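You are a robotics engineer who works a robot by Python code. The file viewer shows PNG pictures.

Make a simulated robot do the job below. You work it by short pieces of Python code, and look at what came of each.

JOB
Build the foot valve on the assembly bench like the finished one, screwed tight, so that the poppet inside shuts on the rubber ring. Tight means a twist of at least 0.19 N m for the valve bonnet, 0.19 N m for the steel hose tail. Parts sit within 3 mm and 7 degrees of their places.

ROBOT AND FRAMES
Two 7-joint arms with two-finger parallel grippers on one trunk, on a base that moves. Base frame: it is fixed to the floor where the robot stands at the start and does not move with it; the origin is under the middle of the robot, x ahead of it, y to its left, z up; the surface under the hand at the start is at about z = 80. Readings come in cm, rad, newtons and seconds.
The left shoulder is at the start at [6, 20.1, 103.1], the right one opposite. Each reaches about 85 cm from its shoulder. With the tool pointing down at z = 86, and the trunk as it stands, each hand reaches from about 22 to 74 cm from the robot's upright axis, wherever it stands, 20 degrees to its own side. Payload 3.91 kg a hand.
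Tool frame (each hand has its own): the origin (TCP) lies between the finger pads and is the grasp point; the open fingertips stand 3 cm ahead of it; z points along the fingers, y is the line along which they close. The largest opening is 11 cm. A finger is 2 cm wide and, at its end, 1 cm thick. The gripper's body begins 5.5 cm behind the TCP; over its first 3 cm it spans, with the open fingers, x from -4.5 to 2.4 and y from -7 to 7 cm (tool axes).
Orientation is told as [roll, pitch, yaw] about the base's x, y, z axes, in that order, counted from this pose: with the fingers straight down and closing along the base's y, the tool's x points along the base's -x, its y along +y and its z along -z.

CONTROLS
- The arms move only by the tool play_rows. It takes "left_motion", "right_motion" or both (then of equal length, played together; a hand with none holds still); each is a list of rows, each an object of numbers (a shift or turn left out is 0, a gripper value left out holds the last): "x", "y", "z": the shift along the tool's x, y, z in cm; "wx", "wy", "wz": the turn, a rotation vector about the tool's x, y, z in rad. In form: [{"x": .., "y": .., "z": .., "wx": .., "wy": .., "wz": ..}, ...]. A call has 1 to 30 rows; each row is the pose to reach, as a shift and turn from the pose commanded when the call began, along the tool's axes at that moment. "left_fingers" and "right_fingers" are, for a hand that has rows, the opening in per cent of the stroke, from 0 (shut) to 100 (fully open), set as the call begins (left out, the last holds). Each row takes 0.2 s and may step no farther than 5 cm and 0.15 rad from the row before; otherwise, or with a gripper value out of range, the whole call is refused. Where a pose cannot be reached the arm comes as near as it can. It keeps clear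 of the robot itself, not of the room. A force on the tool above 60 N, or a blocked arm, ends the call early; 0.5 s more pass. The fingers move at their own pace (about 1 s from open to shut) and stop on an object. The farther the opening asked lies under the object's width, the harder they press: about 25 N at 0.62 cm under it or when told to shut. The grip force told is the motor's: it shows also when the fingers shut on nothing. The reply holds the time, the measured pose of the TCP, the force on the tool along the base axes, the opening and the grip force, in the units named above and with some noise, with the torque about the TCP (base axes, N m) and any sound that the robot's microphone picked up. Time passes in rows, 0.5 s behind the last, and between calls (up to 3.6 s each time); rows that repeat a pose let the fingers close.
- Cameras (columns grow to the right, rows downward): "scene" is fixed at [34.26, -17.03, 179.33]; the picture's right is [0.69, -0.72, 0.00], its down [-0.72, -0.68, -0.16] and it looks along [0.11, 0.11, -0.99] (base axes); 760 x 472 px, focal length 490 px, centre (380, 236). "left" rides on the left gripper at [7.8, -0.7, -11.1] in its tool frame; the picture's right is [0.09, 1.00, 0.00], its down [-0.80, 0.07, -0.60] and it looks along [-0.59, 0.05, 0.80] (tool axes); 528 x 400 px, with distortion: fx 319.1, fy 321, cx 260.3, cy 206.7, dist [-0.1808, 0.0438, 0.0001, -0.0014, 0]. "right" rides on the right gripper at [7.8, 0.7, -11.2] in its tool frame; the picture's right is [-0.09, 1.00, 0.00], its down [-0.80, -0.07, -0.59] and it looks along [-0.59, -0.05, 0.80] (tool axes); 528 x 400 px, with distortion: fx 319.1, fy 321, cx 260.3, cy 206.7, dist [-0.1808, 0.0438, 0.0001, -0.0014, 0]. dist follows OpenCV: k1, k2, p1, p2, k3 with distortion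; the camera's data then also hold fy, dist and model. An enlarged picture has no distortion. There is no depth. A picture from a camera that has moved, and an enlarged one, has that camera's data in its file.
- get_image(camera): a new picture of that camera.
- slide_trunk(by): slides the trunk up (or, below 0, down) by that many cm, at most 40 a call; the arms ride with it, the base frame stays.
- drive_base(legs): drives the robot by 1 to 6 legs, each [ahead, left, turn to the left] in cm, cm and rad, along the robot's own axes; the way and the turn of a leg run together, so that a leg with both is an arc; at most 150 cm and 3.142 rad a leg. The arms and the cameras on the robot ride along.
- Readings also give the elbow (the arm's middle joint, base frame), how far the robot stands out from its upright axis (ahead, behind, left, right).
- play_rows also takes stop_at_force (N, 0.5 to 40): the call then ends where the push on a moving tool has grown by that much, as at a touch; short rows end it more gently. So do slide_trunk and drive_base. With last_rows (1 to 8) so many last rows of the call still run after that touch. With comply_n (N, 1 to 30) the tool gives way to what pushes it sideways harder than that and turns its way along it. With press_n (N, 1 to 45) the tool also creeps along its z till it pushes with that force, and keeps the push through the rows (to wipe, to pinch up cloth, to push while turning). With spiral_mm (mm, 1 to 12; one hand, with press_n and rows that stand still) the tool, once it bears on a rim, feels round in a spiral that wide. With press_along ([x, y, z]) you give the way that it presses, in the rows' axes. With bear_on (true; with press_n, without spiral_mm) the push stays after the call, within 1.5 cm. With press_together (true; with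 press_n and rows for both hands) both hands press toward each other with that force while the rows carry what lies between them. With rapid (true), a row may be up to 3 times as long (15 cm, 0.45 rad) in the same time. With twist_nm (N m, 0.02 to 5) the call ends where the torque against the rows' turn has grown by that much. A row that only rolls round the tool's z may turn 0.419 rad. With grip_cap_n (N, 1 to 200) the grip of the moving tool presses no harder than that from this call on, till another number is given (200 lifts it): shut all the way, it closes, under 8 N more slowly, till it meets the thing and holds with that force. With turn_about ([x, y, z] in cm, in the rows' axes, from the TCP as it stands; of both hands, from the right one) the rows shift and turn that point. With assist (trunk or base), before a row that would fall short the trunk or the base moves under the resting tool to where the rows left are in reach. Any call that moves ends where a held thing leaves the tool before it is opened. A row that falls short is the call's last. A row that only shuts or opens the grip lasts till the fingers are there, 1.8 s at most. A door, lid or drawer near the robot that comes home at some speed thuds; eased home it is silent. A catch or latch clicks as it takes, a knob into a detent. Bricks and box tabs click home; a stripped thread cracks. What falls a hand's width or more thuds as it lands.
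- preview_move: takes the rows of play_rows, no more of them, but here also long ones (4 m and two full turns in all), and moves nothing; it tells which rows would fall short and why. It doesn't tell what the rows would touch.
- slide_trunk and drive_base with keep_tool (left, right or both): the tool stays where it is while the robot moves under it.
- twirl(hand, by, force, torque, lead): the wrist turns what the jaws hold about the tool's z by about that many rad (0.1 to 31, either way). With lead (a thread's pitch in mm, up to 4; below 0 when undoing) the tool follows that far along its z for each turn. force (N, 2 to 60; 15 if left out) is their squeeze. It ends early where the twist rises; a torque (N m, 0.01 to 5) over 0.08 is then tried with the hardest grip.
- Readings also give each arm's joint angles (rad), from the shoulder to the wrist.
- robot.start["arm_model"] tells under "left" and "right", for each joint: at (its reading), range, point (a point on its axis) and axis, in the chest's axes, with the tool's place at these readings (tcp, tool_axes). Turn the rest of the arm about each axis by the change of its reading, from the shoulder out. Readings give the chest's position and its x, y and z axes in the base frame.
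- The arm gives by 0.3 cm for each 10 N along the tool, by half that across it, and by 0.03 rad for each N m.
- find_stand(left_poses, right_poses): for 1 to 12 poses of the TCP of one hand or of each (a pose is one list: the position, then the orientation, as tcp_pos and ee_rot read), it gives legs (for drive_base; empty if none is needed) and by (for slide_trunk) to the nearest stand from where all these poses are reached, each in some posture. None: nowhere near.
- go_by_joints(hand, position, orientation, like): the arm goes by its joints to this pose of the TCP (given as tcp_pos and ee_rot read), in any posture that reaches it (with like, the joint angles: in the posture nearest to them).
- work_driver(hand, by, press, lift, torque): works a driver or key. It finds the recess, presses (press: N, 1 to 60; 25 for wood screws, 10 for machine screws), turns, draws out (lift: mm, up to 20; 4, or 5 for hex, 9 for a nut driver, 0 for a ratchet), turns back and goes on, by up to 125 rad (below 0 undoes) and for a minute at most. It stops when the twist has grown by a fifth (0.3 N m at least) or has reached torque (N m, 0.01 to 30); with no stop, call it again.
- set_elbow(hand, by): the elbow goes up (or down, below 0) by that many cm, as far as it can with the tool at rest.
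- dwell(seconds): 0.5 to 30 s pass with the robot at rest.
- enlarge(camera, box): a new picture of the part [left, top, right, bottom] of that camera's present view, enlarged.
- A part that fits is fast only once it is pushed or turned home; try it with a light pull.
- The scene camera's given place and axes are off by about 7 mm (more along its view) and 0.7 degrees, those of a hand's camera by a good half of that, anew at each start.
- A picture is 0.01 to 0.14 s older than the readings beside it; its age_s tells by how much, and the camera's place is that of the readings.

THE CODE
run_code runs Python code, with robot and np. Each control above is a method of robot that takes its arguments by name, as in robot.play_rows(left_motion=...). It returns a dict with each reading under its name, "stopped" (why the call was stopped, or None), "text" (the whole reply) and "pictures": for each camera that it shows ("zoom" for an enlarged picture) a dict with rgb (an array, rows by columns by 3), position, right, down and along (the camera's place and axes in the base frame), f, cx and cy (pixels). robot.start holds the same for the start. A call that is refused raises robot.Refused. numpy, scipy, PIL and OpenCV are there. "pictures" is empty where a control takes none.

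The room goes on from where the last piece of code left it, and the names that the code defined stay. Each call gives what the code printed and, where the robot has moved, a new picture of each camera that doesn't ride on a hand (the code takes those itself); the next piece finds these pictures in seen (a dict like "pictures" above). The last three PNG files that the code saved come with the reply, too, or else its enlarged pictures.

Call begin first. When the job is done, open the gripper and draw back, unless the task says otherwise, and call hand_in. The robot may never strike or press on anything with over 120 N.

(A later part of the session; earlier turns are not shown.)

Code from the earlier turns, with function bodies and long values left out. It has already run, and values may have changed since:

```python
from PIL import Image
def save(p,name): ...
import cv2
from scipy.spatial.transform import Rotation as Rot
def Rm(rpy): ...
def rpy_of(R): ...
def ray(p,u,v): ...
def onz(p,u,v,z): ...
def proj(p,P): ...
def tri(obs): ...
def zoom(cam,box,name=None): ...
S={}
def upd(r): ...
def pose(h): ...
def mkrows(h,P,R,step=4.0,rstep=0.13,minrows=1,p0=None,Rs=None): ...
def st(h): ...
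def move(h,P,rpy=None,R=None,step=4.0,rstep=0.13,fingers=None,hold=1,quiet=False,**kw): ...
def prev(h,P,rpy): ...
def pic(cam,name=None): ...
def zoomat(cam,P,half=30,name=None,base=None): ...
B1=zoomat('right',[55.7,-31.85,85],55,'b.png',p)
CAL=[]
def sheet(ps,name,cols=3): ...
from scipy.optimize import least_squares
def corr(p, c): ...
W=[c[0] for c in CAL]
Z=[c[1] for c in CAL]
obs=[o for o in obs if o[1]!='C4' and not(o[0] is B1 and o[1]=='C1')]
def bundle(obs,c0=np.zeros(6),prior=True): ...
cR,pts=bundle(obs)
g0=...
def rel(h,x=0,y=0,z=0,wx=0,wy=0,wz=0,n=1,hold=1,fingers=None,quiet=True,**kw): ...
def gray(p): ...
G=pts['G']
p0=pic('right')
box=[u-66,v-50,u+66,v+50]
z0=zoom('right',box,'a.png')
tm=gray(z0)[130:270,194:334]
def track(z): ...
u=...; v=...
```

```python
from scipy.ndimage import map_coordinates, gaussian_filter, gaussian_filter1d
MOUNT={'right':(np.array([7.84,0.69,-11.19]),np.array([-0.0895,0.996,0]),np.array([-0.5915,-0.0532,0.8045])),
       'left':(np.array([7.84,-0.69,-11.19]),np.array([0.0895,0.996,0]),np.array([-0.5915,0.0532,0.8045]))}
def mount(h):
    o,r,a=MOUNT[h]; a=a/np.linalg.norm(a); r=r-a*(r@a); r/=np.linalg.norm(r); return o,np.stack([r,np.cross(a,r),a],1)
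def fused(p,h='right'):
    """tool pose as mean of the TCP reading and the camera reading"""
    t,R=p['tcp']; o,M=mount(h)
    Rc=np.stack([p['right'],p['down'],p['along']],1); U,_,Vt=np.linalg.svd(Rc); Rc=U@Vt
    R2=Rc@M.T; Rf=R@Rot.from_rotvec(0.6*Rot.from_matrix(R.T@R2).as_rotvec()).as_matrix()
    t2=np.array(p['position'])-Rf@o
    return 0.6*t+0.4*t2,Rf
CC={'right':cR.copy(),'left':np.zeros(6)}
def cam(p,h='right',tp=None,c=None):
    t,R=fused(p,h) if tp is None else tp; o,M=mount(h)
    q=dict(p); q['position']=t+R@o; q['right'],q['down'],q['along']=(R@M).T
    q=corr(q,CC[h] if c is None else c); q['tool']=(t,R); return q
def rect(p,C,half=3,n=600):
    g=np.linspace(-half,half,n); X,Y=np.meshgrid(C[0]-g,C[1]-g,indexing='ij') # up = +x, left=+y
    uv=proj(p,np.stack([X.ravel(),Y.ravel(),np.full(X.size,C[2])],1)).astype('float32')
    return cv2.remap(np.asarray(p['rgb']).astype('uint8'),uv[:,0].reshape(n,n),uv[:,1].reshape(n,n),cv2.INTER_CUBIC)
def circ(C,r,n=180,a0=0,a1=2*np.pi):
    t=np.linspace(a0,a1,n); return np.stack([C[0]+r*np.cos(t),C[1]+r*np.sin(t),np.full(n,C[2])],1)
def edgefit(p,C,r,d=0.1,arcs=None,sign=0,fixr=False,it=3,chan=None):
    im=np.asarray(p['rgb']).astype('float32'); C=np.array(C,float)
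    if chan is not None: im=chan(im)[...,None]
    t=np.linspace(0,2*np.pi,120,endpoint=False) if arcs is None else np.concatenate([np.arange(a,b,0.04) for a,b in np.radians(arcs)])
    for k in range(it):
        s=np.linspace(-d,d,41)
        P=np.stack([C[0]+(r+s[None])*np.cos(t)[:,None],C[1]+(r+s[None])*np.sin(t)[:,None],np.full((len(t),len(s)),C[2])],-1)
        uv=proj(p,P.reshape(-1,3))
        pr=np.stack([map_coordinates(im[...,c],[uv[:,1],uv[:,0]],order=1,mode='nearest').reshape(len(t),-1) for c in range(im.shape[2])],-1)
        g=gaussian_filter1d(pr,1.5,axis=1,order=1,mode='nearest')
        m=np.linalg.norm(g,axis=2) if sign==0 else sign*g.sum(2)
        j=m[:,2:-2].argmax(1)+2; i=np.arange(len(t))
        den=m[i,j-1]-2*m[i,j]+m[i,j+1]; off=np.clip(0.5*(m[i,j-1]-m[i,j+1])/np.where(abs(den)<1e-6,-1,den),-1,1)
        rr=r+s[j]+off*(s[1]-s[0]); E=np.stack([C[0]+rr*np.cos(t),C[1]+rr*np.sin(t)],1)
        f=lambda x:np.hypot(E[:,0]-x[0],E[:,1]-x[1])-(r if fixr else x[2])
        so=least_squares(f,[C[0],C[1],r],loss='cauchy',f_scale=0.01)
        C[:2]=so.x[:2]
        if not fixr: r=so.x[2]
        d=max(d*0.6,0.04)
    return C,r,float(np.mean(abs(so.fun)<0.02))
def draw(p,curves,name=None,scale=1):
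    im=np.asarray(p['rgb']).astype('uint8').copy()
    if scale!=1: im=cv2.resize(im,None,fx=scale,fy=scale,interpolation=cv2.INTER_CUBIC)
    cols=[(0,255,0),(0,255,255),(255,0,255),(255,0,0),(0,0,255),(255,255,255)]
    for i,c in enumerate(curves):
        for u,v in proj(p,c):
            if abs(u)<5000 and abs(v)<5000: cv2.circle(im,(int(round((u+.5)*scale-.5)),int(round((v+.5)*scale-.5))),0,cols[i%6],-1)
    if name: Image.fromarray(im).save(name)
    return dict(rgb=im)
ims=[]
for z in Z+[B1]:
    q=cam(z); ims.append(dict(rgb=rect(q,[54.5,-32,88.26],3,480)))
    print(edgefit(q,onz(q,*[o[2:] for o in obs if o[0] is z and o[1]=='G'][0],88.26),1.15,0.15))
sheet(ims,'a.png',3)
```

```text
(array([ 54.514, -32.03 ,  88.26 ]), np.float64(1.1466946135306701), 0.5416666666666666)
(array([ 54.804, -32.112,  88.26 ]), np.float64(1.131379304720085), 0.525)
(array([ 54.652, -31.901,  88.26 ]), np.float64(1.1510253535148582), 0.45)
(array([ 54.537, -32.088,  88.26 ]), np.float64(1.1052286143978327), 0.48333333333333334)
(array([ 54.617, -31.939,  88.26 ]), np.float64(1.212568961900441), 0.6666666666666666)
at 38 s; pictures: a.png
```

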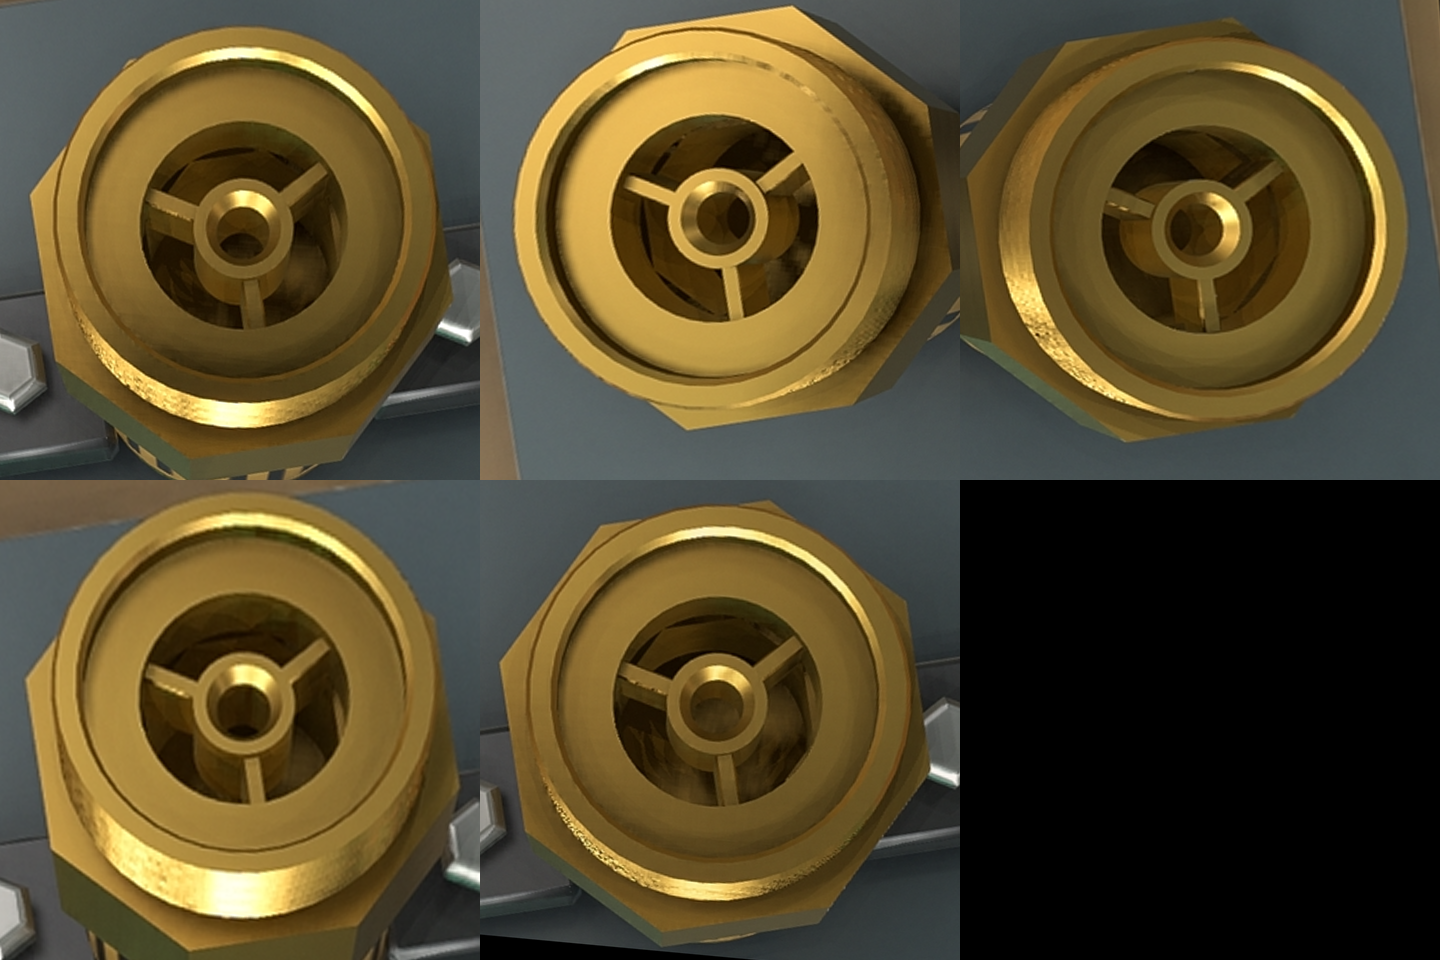

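```python
G=np.array([54.6,-32.0,88.26])
V=[]
def look(h,P,half=60,name=None):
    p=pic(h); u,v=proj(cam(p,h),np.array(P,float))[0]; H,W_=400,528; hw=half*W_/H
    u=np.clip(u,hw,W_-hw); v=np.clip(v,half,H-half)
    z=zoom(h,[u-hw,v-half,u+hw,v+half],name); z['tcp']=p['tcp']; z['wide']=p; return z
for dz,yaw,off in [(6,0.8,(0,0)),(10,1.6,(1,0)),(6,2.4,(0,0)),(6,2.0,(0,2)),(12,1.2,(-2,-2)),(6,0,(-2,0)),(13,0,(-5,3)),(6,-0.8,(0,0)),(10,-1.6,(0,1)),(6,-2.4,(0,0)),(8,-2.0,(2,2)),(6,-1.2,(0,0)),(7,0,(0,-2))]:
    move('right',G+[off[0],off[1],dz],[0,0,yaw],rstep=0.14,quiet=True); upd(robot.dwell(seconds=0.5))
    V.append(look('right',G,65))
print(S['right_joint angles'])
ims=[]
for z in V:
    q=cam(z); print(edgefit(q,G,1.29,0.22,it=4))
    C,r,_=edgefit(q,G,1.29,0.22,it=4); d=draw(q,[circ(C,r,60)]); d['rgb']=cv2.resize(d['rgb'],None,fx=.7,fy=.7); ims.append(d)
sheet(ims,'a.png',4)
```

```text
[0.199, 0.621, 0.035, 1.302, -0.389, 1.183, -0.028]
(array([ 54.701, -31.994,  88.26 ]), np.float64(1.310604073223808), 0.975)
(array([ 54.753, -31.868,  88.26 ]), np.float64(1.313368057270964), 1.0)
(array([ 54.546, -31.928,  88.26 ]), np.float64(1.30757179487975), 0.9916666666666667)
(array([ 54.764, -31.947,  88.26 ]), np.float64(1.29854623289622), 0.975)
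(array([ 54.669, -31.921,  88.26 ]), np.float64(1.3112558044110076), 0.9833333333333333)
(array([ 54.761, -32.036,  88.26 ]), np.float64(1.30838955870875), 0.9916666666666667)
(array([ 54.718, -31.999,  88.26 ]), np.float64(1.316098106354858), 0.9833333333333333)
(array([ 54.632, -32.073,  88.26 ]), np.float64(1.3053323662753782), 1.0)
(array([ 54.565, -32.11 ,  88.26 ]), np.float64(1.3138150948718643), 1.0)
(array([ 54.542, -32.075,  88.26 ]), np.float64(1.3029632006053666), 0.9916666666666667)
(array([ 54.624, -32.104,  88.26 ]), np.float64(1.3110250606830973), 1.0)
(array([ 54.757, -32.164,  88.26 ]), np.float64(1.305862115042291), 0.9916666666666667)
(array([ 54.789, -32.119,  88.26 ]), np.float64(1.3085979305246815), 0.9666666666666667)
at 65 s; pictures: scene, a.png
```

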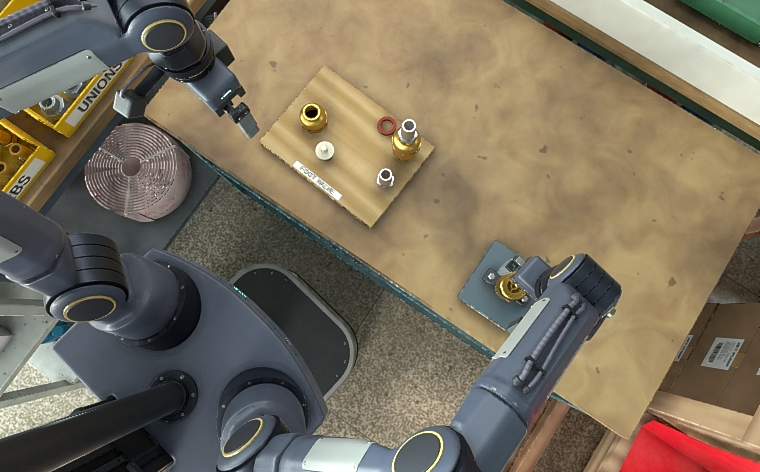

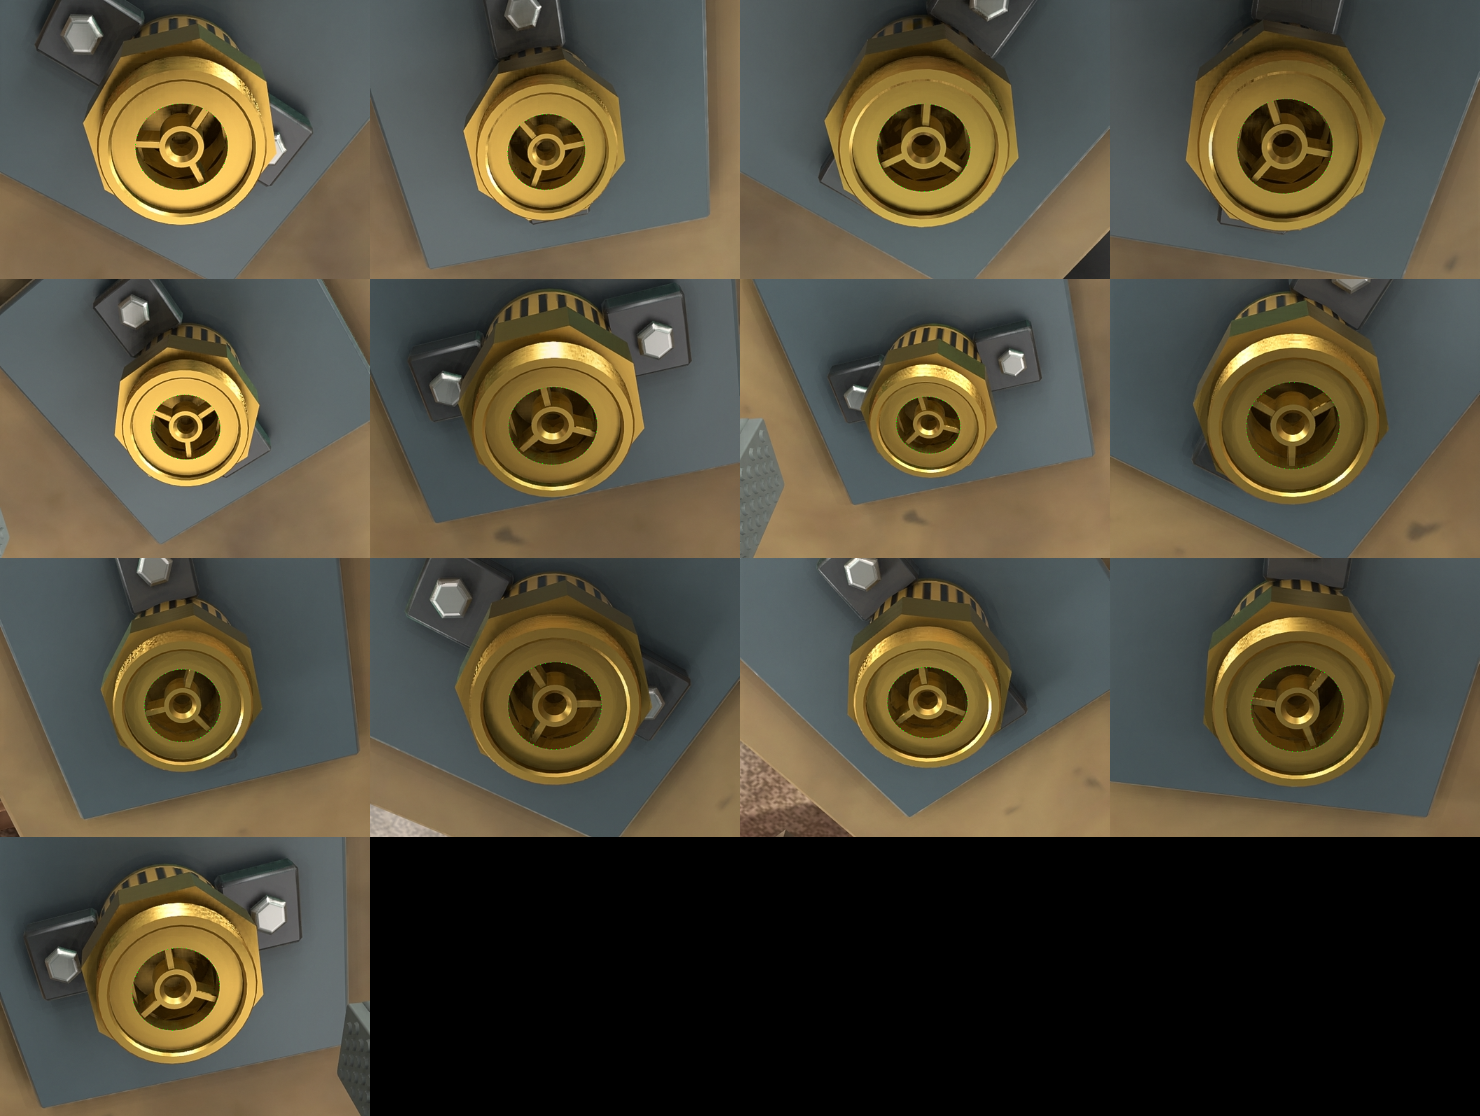

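```python
ALL=V+Z+[B1]
EP=[]
for z in ALL:
    q=cam(z); C,r,ok=edgefit(q,G,1.3,0.25,it=4); EP.append(proj(q,circ(C,r,13)[:12]))
    if ok<0.9: print('bad',ok)
def fitc(E):
    A=np.c_[2*E[:,:2],np.ones(len(E))]; s=np.linalg.lstsq(A,(E[:,:2]**2).sum(1),rcond=None)[0]; return s[:2],np.sqrt(s[2]+s[0]**2+s[1]**2)
def f(X):
    r=[]
    for z,e in zip(ALL,EP):
        q=cam(z,c=X[:6]); E=np.array([onz(q,u,v,X[8]) for u,v in e]); c,rr=fitc(E)
        r+=list((c-X[6:8])/0.05)+[(rr-X[9])/0.004]
    return np.array(r+list(X[:3]/0.25)+list(X[3:6]/0.005))
s=least_squares(f,np.r_[cR,G,1.3]); cov=np.linalg.inv(s.jac.T@s.jac)
print(s.x[:3],s.x[3:6]*1e3,s.x[6:],'sd',np.sqrt(np.diag(cov))); print(s.fun[:-6].reshape(-1,3).round(1))
o,M=mount('right'); print('cam in tool',o+M@s.x[:3])
```

```text
[-0.297 -0.002 -0.023] [-4.003 -1.172 -0.418] [ 54.653 -32.02   87.975   1.332] sd [0.063 0.09  0.123 0.003 0.003 0.004 0.013 0.013 0.153 0.006]
[[-0.7 -0.1  1. ]
 [ 1.2  0.4  0.4]
 [-1.5  0.2  0.3]
 [ 2.2 -0.9 -1.7]
 [-0.7 -0.2 -0.8]
 [ 1.3  0.6  0. ]
 [-0.7  0.1  0.1]
 [-0.9  0.7 -0.3]
 [-1.1  0.6  0.4]
 [-0.6 -0.6 -0.9]
 [ 0.3 -0.7  0.1]
 [ 2.3 -1.2 -0.2]
 [ 0.9 -0.5 -0. ]
 [-0.9  0.2 -0.1]
 [ 0.9  0.6 -0.5]
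 [-0.2  0.   0.8]
 [-0.1 -0.4  0.8]
 [-1.7  1.3  0.8]]
cam in tool [  7.882   0.395 -11.208]
at 65 s; pictures: none, as the robot has not moved
```

```python
CC['right']=s.x[:6].copy(); G=s.x[6:9].copy(); RB=s.x[9]
I=(np.zeros(3),np.eye(3))
def tcam(p,h='right'): return cam(p,h,tp=I)
fa=zoom('right',[90,140,190,216]); fb=zoom('right',[350,122,450,198])
def finger_curves(w):
    cs=[]
    for sg in(-1,1):
        t=np.linspace(0,1,25)[:,None]
        c=[np.array([-1,sg*w/2,3])*(1-t)+np.array([1,sg*w/2,3])*t,np.array([1,sg*w/2,3])*(1-t)+np.array([1,sg*w/2,0])*t,np.array([-1,sg*w/2,3])*(1-t)+np.array([-1,sg*w/2,0])*t,np.array([1,sg*w/2,3])*(1-t)+np.array([1,sg*(w/2+1),3])*t]
        cs.append(np.vstack(c))
    return cs
sheet([draw(tcam(fa),finger_curves(11)),draw(tcam(fb),finger_curves(11))],'a.png',2)
```

```text
at 65 s; pictures: a.png
```

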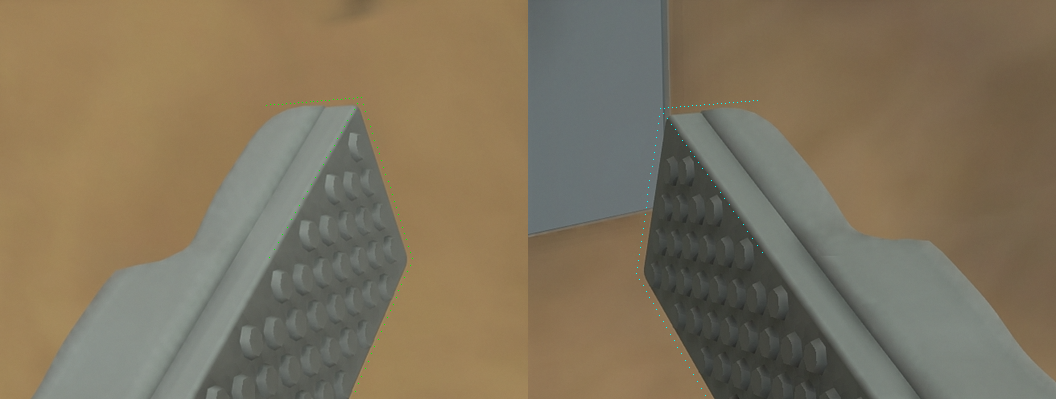

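```python
move('left',[36,33,116],[0,0,0])
move('right',[52,-25,106],[0,0,0],quiet=True)
move('right',[50,3,106],[0,0,0]); upd(robot.dwell(seconds=0.5))
T1=look('right',[59,6,86],85,'a.png'); save(T1['wide'],'b.png')
```

```text
left t 67.3 pos [35.96, 32.81, 116.01] rot [0.002, 0.002, 0.0] F [-0.1, 0.8, 0.1] T [-0.01, 0.0, -0.01] w 11.0 gf 0.1 stop None
right t 72.1 pos [49.9, 2.84, 106.42] rot [0.0, 0.0, 0.003] F [0.3, 0.0, -0.5] T [-0.03, -0.01, -0.03] w 10.99 gf 0.0 stop None
at 73 s; pictures: scene, a.png, b.png
```

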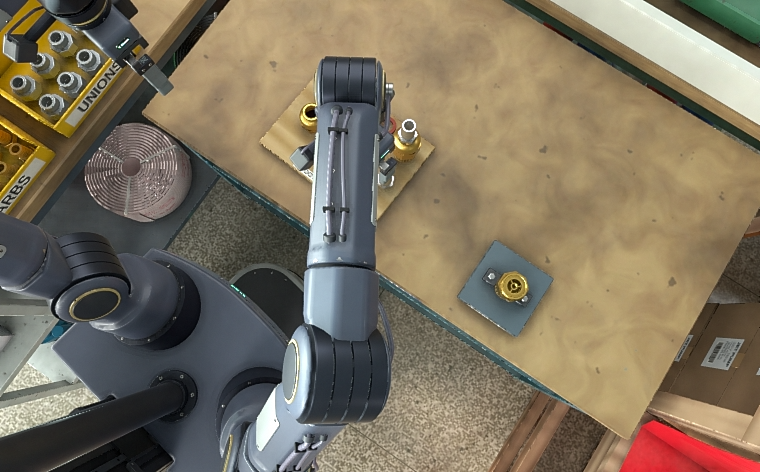

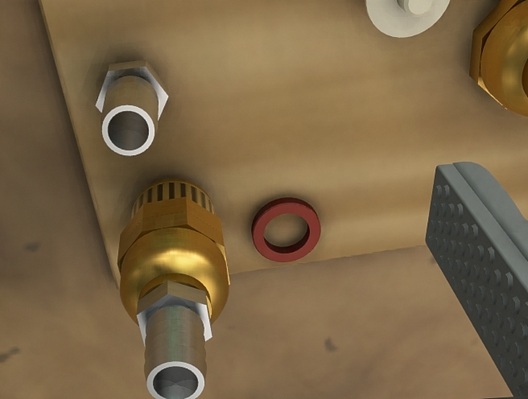

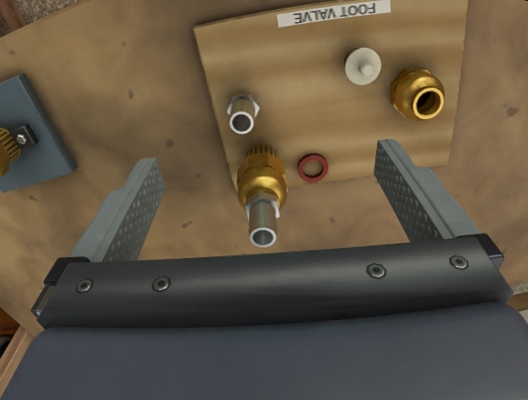

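```python
move('right',[66,8,106],[0,0,0]); upd(robot.dwell(seconds=0.5))
T2=look('right',[59,6,86],90)
move('right',[60,8,105],[0,0,-1.5]); upd(robot.dwell(seconds=0.5))
T3=look('right',[59,6,87],90)
sheet([T2,T3,T2['wide'],T3['wide']],'a.png',2)
```

```text
right t 74.0 pos [60.62, 6.47, 105.99] rot [0.002, 0.0, 0.005] F [0.8, 0.0, -0.3] T [-0.01, 0.01, 0.01] w 10.99 gf 0.0 stop None
right t 77.5 pos [60.11, 7.9, 105.05] rot [0.003, -0.001, -1.502] F [0.7, 0.3, 1.8] T [-0.02, -0.01, 0.03] w 10.99 gf 0.1 stop None
at 78 s; pictures: scene, a.png
```

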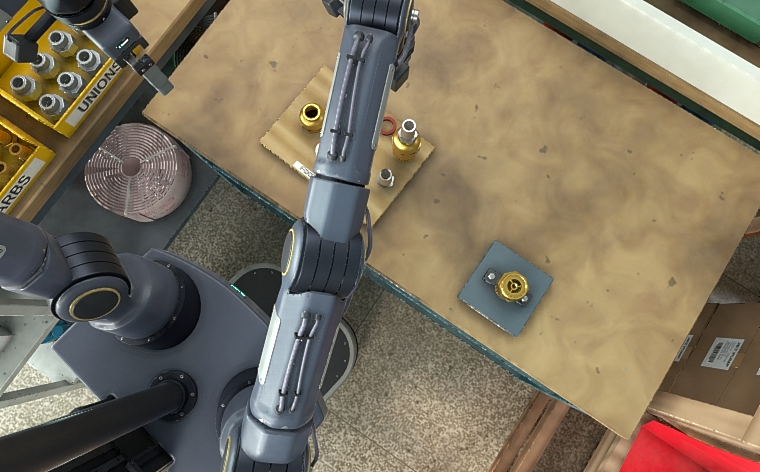

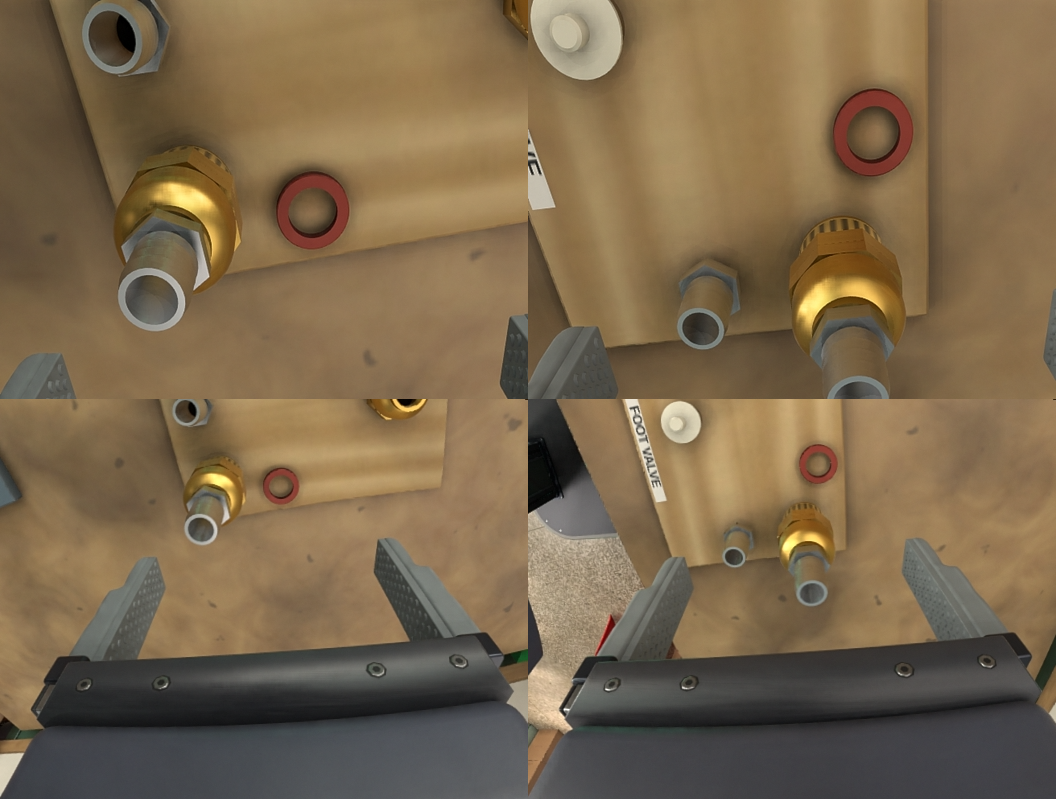

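```python
q1,q2,q3=cam(T1),cam(T2),cam(T3); w1,w2,w3=[cam(dict(T['wide'])) for T in (T1,T2,T3)]
RING,e=tri([(q1,286.5,233),(q2,313,212),(q3,873.5-528,134)]); print('ring top',RING,e)
FIN,e=tri([(q1,175,383),(q2,152,299),(w3,812-528,594-400)]); print('fin top',FIN,e)
TAIL,e=tri([(q1,128,130),(q2,113,37),(q3,701-528,328)]); print('tail top',TAIL,e)
print('poppet',tri([(w1,367,71),(q3,566-528,32)]))
red=lambda im: im[...,0]-im[...,1]*1.3
for q in (q1,q2,q3):
    print(edgefit(q,RING,1.95,0.2,arcs=[(-80,80)] if q is not q3 else [(-170,-10)],chan=red), edgefit(q,FIN,1.25,0.2), edgefit(q,TAIL,1.25,0.2))
sheet([dict(rgb=rect(q,RING,3,480)) for q in (q1,q2,q3)],'a.png',3)
a=look('left',[60,8,105],150,'b.png')
```

```text
ring top [62.983  8.29  81.816] [0.072, 0.068, 0.032]
fin top [61.49   1.79  95.876] [0.065, 0.07, 0.022]
tail top [54.007  0.294 86.866] [0.065, 0.086, 0.033]
poppet (array([49.942, 13.21 , 85.54 ]), [0.075, 0.075])
(array([63.028,  8.214, 81.816]), np.float64(1.9941790099952983), 0.9) (array([61.558,  1.753, 95.876]), np.float64(1.199099095757068), 0.7833333333333333) (array([54.076,  0.232, 86.866]), np.float64(1.2034326983356958), 0.9833333333333333)
(array([62.953,  8.275, 81.816]), np.float64(1.9844735927863957), 0.9428571428571428) (array([61.46 ,  1.793, 95.876]), np.float64(1.196033881001247), 1.0) (array([53.993,  0.283, 86.866]), np.float64(1.197665430406269), 0.9333333333333333)
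(array([62.963,  8.286, 81.816]), np.float64(1.9915838407961066), 1.0) (array([61.495,  1.771, 95.876]), np.float64(1.1983351435322174), 0.6166666666666667) (array([53.996,  0.261, 86.866]), np.float64(1.1995233134169367), 0.975)
at 78 s; pictures: a.png, b.png
```

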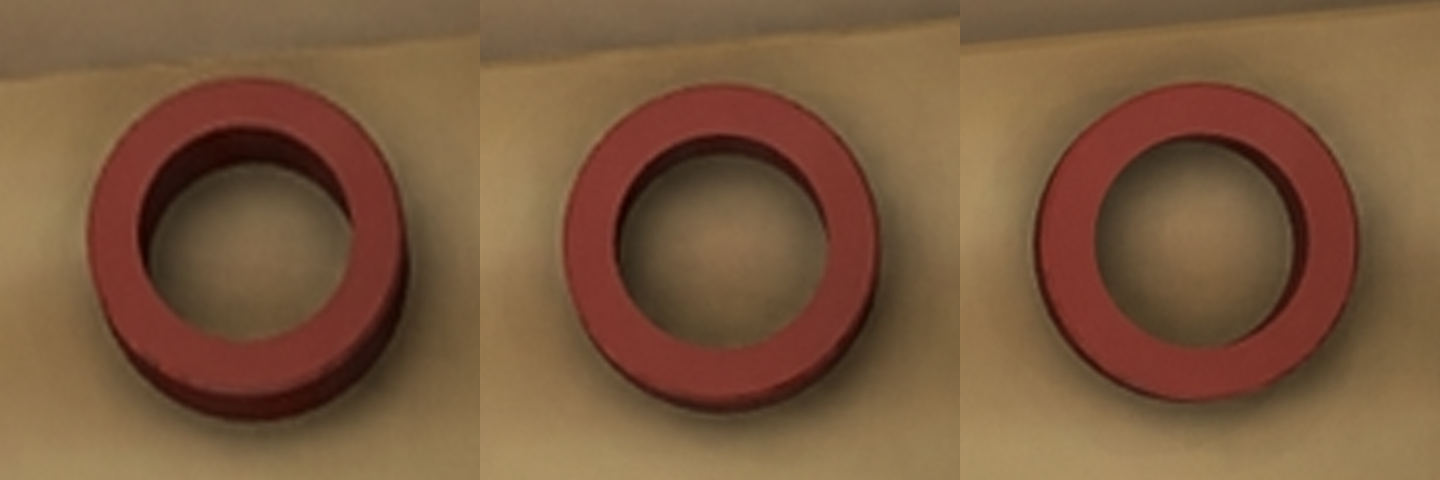

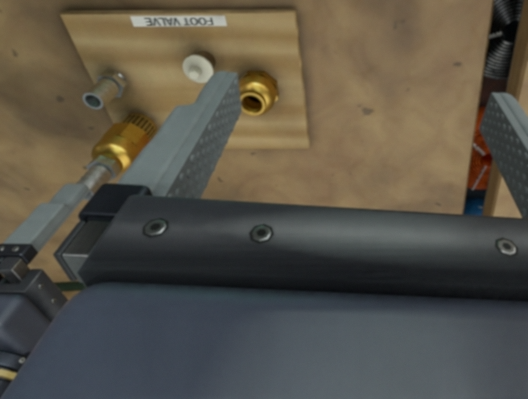

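```python
prev('left',[40,26,106],[0,-1.1,-0.55])
move('left',[40,26,106],[0,-1.1,-0.55]); upd(robot.dwell(seconds=0.5))
p=pic('left'); save(dict(rgb=cv2.rotate(np.asarray(p['rgb']).astype('uint8'),cv2.ROTATE_180)),'a.png'); print(S['left_elbow'])
```

```text
every row is in reach
left t 80.6 pos [40.05, 26.09, 105.83] rot [0.001, -1.105, -0.546] F [0.0, 0.6, -0.4] T [-0.03, 0.01, 0.0] w 11.0 gf 0.0 stop None
[-4.18, 41.88, 127.09]
at 81 s; pictures: scene, a.png
```

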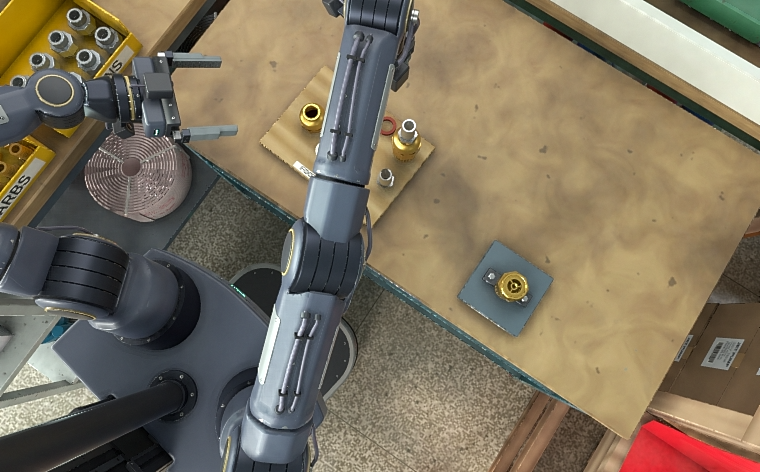

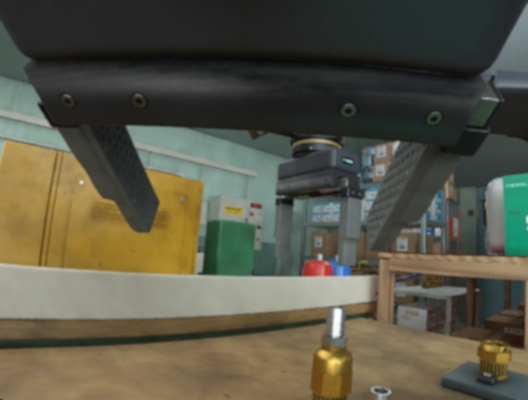

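```python
move('right',[56,12,101],[0,0,0.87]); move('left',[38,27,110],[0,-1.15,-0.65]); upd(robot.dwell(seconds=0.5))
z=look('left',[55,10,108],90)
def flip(d): return dict(rgb=cv2.rotate(np.asarray(d['rgb']).astype('uint8'),cv2.ROTATE_180))
t,R=pose('right')
def tl(P): return np.atleast_2d(P)@R.T+t
def line(a,b,n=30): s=np.linspace(0,1,n)[:,None]; return np.array(a)*(1-s)+np.array(b)*s
grid=np.vstack([tl([x,0,zz]) for x in range(-6,13,1) for zz in range(-18,4,1)])
ax=np.vstack([tl(line([0,0,3],[0,0,-18],100)),tl(line([-6,0,-5.5],[12,0,-5.5],100)),tl(line([-6,0,-11.2],[12,0,-11.2],100))])
save(flip(draw(cam(z,'left'),[grid,ax],scale=2)),'a.png')
```

```text
right t 85.4 pos [55.91, 12.08, 101.07] rot [0.002, 0.001, 0.872] F [0.1, -0.6, 0.1] T [-0.02, -0.01, -0.04] w 10.99 gf 0.1 stop None
left t 87.0 pos [37.96, 26.54, 109.89] rot [-0.003, -1.146, -0.648] F [-0.1, -0.5, -0.5] T [0.01, 0.01, 0.03] w 11.0 gf 0.1 stop None
at 87 s; pictures: scene, a.png
```

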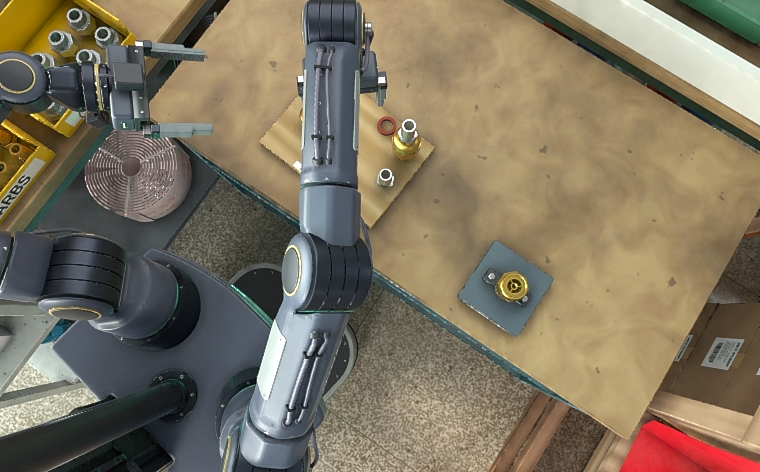

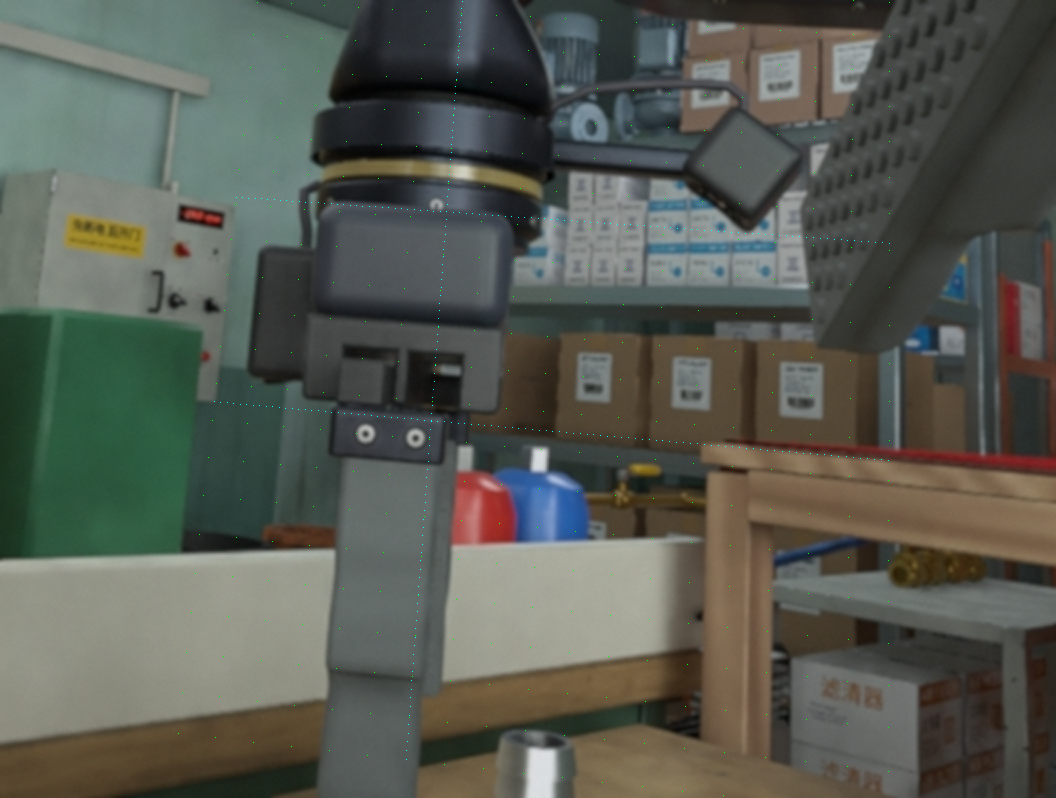

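```python
move('right',[55,10,104],[0,0,0.79],quiet=True)
r=upd(robot.drive_base(legs=[[7,0,0]])); print(r['text'])
move('right',[63,8.3,102],[0,0,0.79]); upd(robot.dwell(seconds=0.5))
z=look('right',RING,60,'a.png'); save(z['wide'],'b.png'); q=cam(z)
print(edgefit(q,RING,1.985,0.4,chan=red,arcs=[(-40,130)],it=5), RING)
```

```text
clock: 89.6
left_tcp_pos: [44.93, 26.65, 109.93]
left_ee_rot: [-0.003, -1.147, -0.647]
left_contact_force: [1.1, 0.3, 0.5]
left_wrist_torque: [0.0, 0.02, -0.02]
left_width: 11.0
left_gripper_force: 0.1
left_joint angles: [-0.728, -0.548, -0.92, 2.224, 0.354, 0.543, -1.346]
left_elbow: [-0.34, 40.97, 126.28]
right_tcp_pos: [62.02, 9.95, 103.79]
right_ee_rot: [0.002, -0.002, 0.79]
right_contact_force: [-0.4, -0.3, 0.3]
right_wrist_torque: [0.02, 0.03, 0.01]
right_width: 10.99
right_gripper_force: 0.1
right_joint angles: [-0.531, 1.087, 0.297, 0.698, -0.525, 1.611, -0.049]
right_elbow: [38.79, -11.14, 123.29]
trunk travel left (down, up): [-47.5, 11.5]
robot x, y, heading: [7.22, -0.05, 0.002]
stands out: [60.8, 28.7, 48.8, 29.5]
chest position: [7.23, 0.22, 103.06]
chest axes: [[1.0, 0.0006, -0.0019], [-0.0006, 1.0, -0.0013], [0.0019, 0.0013, 1.0]]
right t 90.3 pos [63.09, 8.31, 102.27] rot [0.0, -0.004, 0.79] F [0.0, 0.3, 0.1] T [0.03, 0.01, -0.04] w 10.99 gf 0.0 stop None
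(array([63.108,  8.376, 81.816]), np.float64(1.9964295991367305), 1.0) [62.983  8.29  81.816]
at 91 s; pictures: scene, a.png, b.png
```

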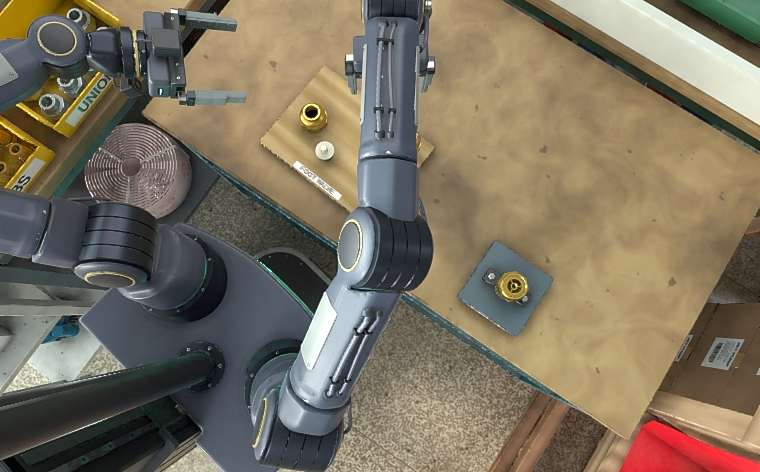

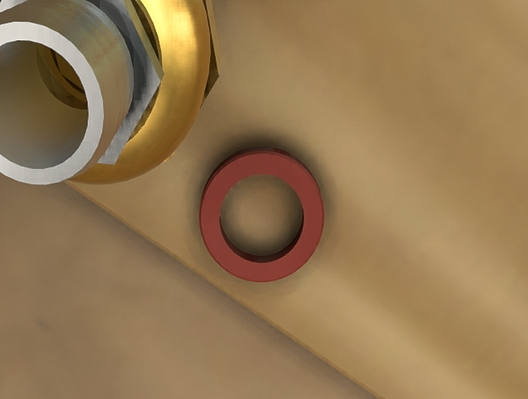

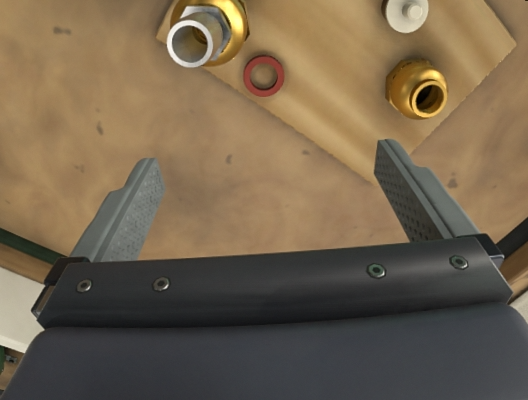

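```python
def aim(h,campos,pitch,yaw):
    R=Rm([0,pitch,yaw]); return np.array(campos,float)-R@mount(h)[0],[0,pitch,yaw]
P,rp=aim('left',[42,29,100],-0.8,-0.79); print(P); prev('left',P,rp)
move('left',P,rp)
move('right',[63.03,8.3,94],[0,0,0.79],fingers=48,step=2.5,hold=3); upd(robot.dwell(seconds=0.5))
zl=look('left',[62,6,90],100); z=look('right',RING,60)
sheet([flip(zl),z['wide'],z],'a.png',3)
q=cam(z); print(edgefit(q,RING,1.985,0.4,chan=red,arcs=[(-40,130)],it=5), q['tool'][0])
```

```text
[51.985 19.903 97.828]
every row is in reach
left t 92.4 pos [51.93, 19.88, 97.97] rot [0.002, -0.803, -0.792] F [-0.2, -0.1, -0.2] T [0.0, 0.03, -0.03] w 11.0 gf 0.0 stop None
right t 93.9 pos [63.12, 8.31, 93.77] rot [0.0, 0.0, 0.791] F [-0.4, -0.2, -0.2] T [-0.03, -0.04, -0.01] w 5.3 gf 0.1 stop None
Traceback (most recent call last):
  File "code22", line 8, in <module>
    sheet([flip(zl),z['wide'],z],'a.png',3)
    ~~~~~^^^^^^^^^^^^^^^^^^^^^^^^^^^^^^^^^^
  File "code8", line 7, in sheet
    Image.fromarray(np.vstack([np.hstack(ims[i:i+cols]) for i in range(0,len(ims),cols)])).save(name)
                               ~~~~~~~~~^^^^^^^^^^^^^^^
ValueError: all the input array dimensions except for the concatenation axis must match exactly, but along dimension 0, the array at index 0 has size 399 and the array at index 1 has size 400
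at 94 s; pictures: scene, 193_zoom.png, 195_zoom.png
```

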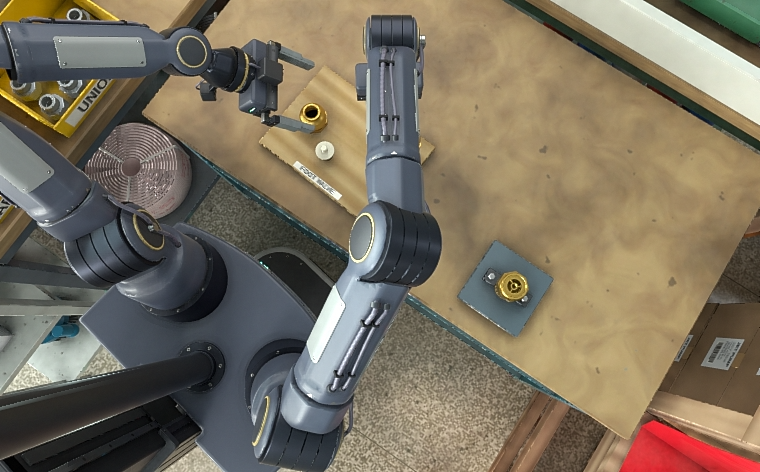

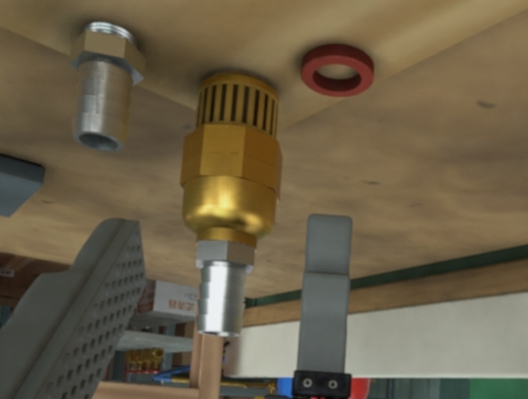

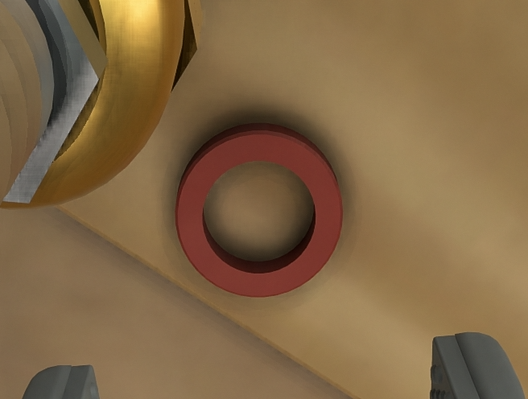

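```python
def sheet(ps,name,cols=3):
    ims=[np.asarray(p['rgb']).astype('uint8') for p in ps]
    H=max(i.shape[0] for i in ims); W_=max(i.shape[1] for i in ims)
    ims=[np.pad(i,((0,H-i.shape[0]),(0,W_-i.shape[1]),(0,0))) for i in ims]
    while len(ims)%cols: ims.append(np.zeros_like(ims[0]))
    Image.fromarray(np.vstack([np.hstack(ims[i:i+cols]) for i in range(0,len(ims),cols)])).save(name)
q=cam(z); print(edgefit(q,RING,1.985,0.4,chan=red,arcs=[(-40,130)],it=5), q['tool'][0])
FINv=look('left',[61.5,1.77,88.5],75); save(flip(draw(FINv,[],scale=2)),'b.png')
rel('right',z=6,n=6,stop_at_force=4,quiet=False); upd(robot.dwell(seconds=0.5))
zl=look('left',[62,6,90],110); z=look('right',RING,60)
sheet([flip(zl),z['wide'],z],'a.png',3)
q=cam(z); print(edgefit(q,RING,1.985,0.4,chan=red,arcs=[(-40,130)],it=5), q['tool'][0])
```

```text
(array([63.16 ,  8.33 , 81.816]), np.float64(1.997669575901307), 1.0) [63.128  8.302 93.842]
right t 97.2 pos [63.01, 8.31, 87.72] rot [0.0, 0.0, 0.791] F [0.6, 0.9, 0.3] T [0.0, -0.03, 0.03] w 5.3 gf 0.1 stop None
(array([63.021,  8.395, 81.816]), np.float64(1.994266071474325), 1.0) [62.99   8.3   87.738]
at 98 s; pictures: scene, b.png, a.png
```

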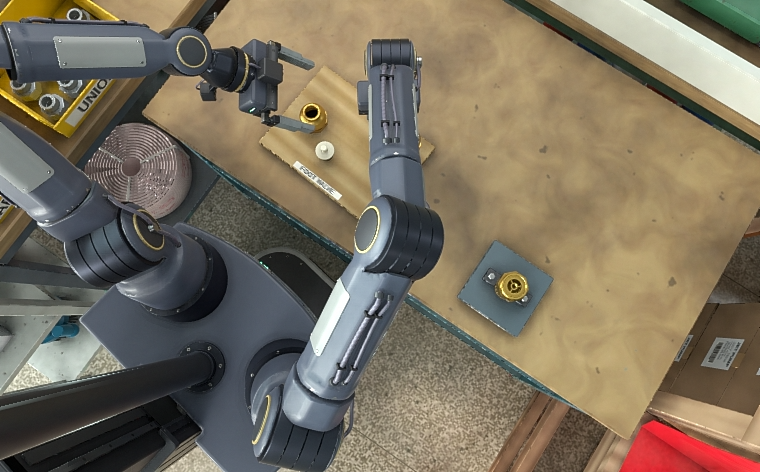

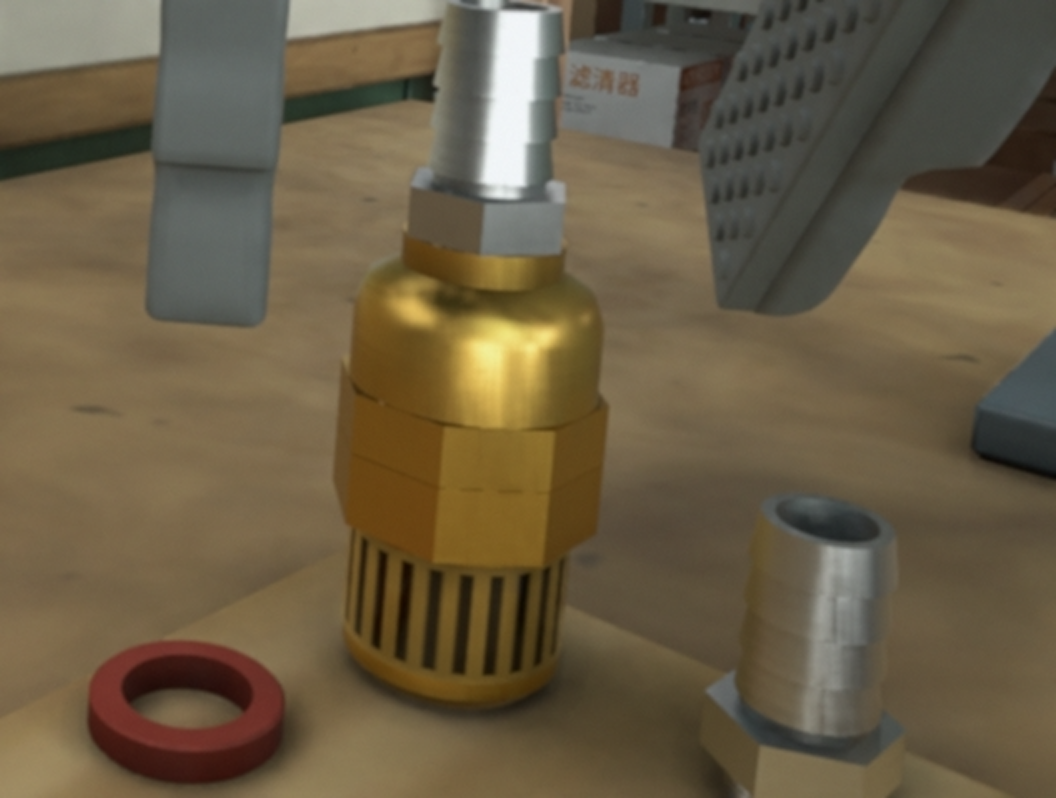

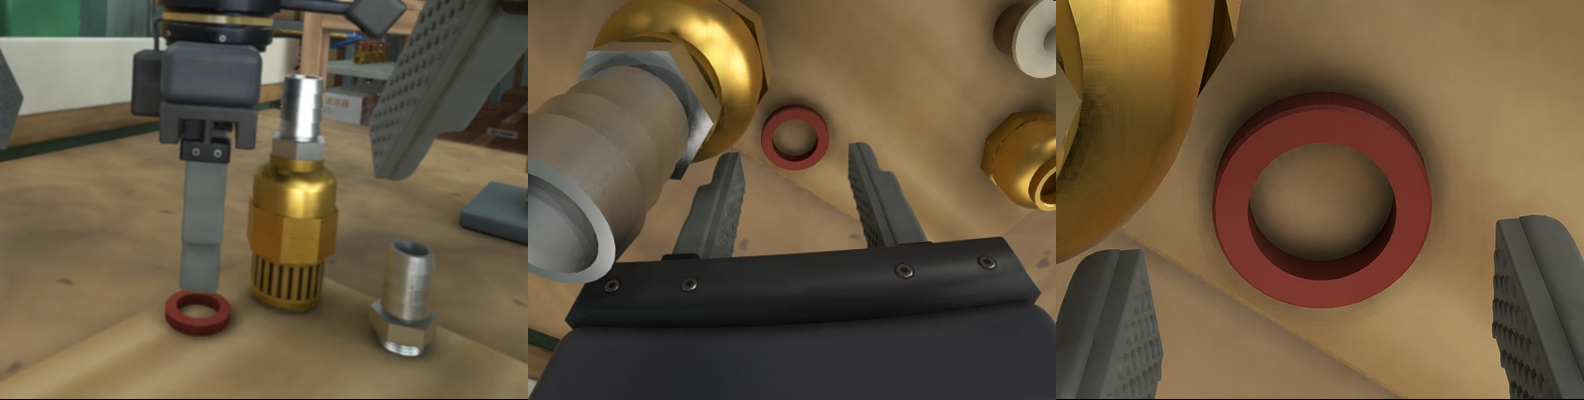

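```python
def lock(z,h='right',C0=None,r0=None,d=0.25,**kw):
    """shift the camera so that the fitted circle lands on C0 with radius r0"""
    C0=G if C0 is None else C0; r0=RB if r0 is None else r0
    q=cam(z,h); C,r,ok=edgefit(q,C0,r0,d,it=5,**kw)
    o=q['position']; Cs=o+(C-o)*r0/r
    q['position']=o+(C0-Cs); q['tool']=(q['tool'][0]+(C0-Cs),q['tool'][1]); q['ok']=ok; q['shift']=C0-Cs
    return q
LQ=[lock(z) for z in ALL]
ims=[]
for i in (5,2,11):
    q=LQ[i]
    ims.append(draw(q,[circ(G,RB,60),circ(G+[0,0,.4],2.3,60),circ(G+[0,0,.4],2.1,60),circ(G,2.03,60)],scale=2))
sheet(ims[:2],'a.png',2)
for q in LQ[:13]:
    d=G-q['position']; a=np.degrees(np.arctan2(d[1],d[0])); tn=np.hypot(*d[:2])/-d[2]
    C,r,ok=edgefit(q,G+[0,0,.4],2.3,0.08,arcs=[(a-75,a+75)])
    off=(C-G)[:2]@d[:2]/np.hypot(*d[:2])
    print(round(r,3),ok,'dz',round(0.4+off/tn,3),'tn',round(tn,2))
```

```text
2.357 0.9696969696969697 dz 0.281 tn 0.45
2.356 0.9242424242424242 dz 0.297 tn 0.38
2.38 0.9090909090909091 dz 0.231 tn 0.44
2.354 0.9090909090909091 dz 0.287 tn 0.35
2.358 0.9393939393939394 dz 0.295 tn 0.45
2.354 1.0 dz 0.287 tn 0.57
2.358 0.9848484848484849 dz 0.296 tn 0.55
2.376 0.8939393939393939 dz 0.252 tn 0.45
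2.395 0.8484848484848485 dz 0.217 tn 0.42
2.4 0.9545454545454546 dz 0.187 tn 0.45
2.385 0.9848484848484849 dz 0.249 tn 0.55
2.401 0.9848484848484849 dz 0.203 tn 0.46
2.355 0.9393939393939394 dz 0.285 tn 0.45
at 98 s; pictures: none, as the robot has not moved
```

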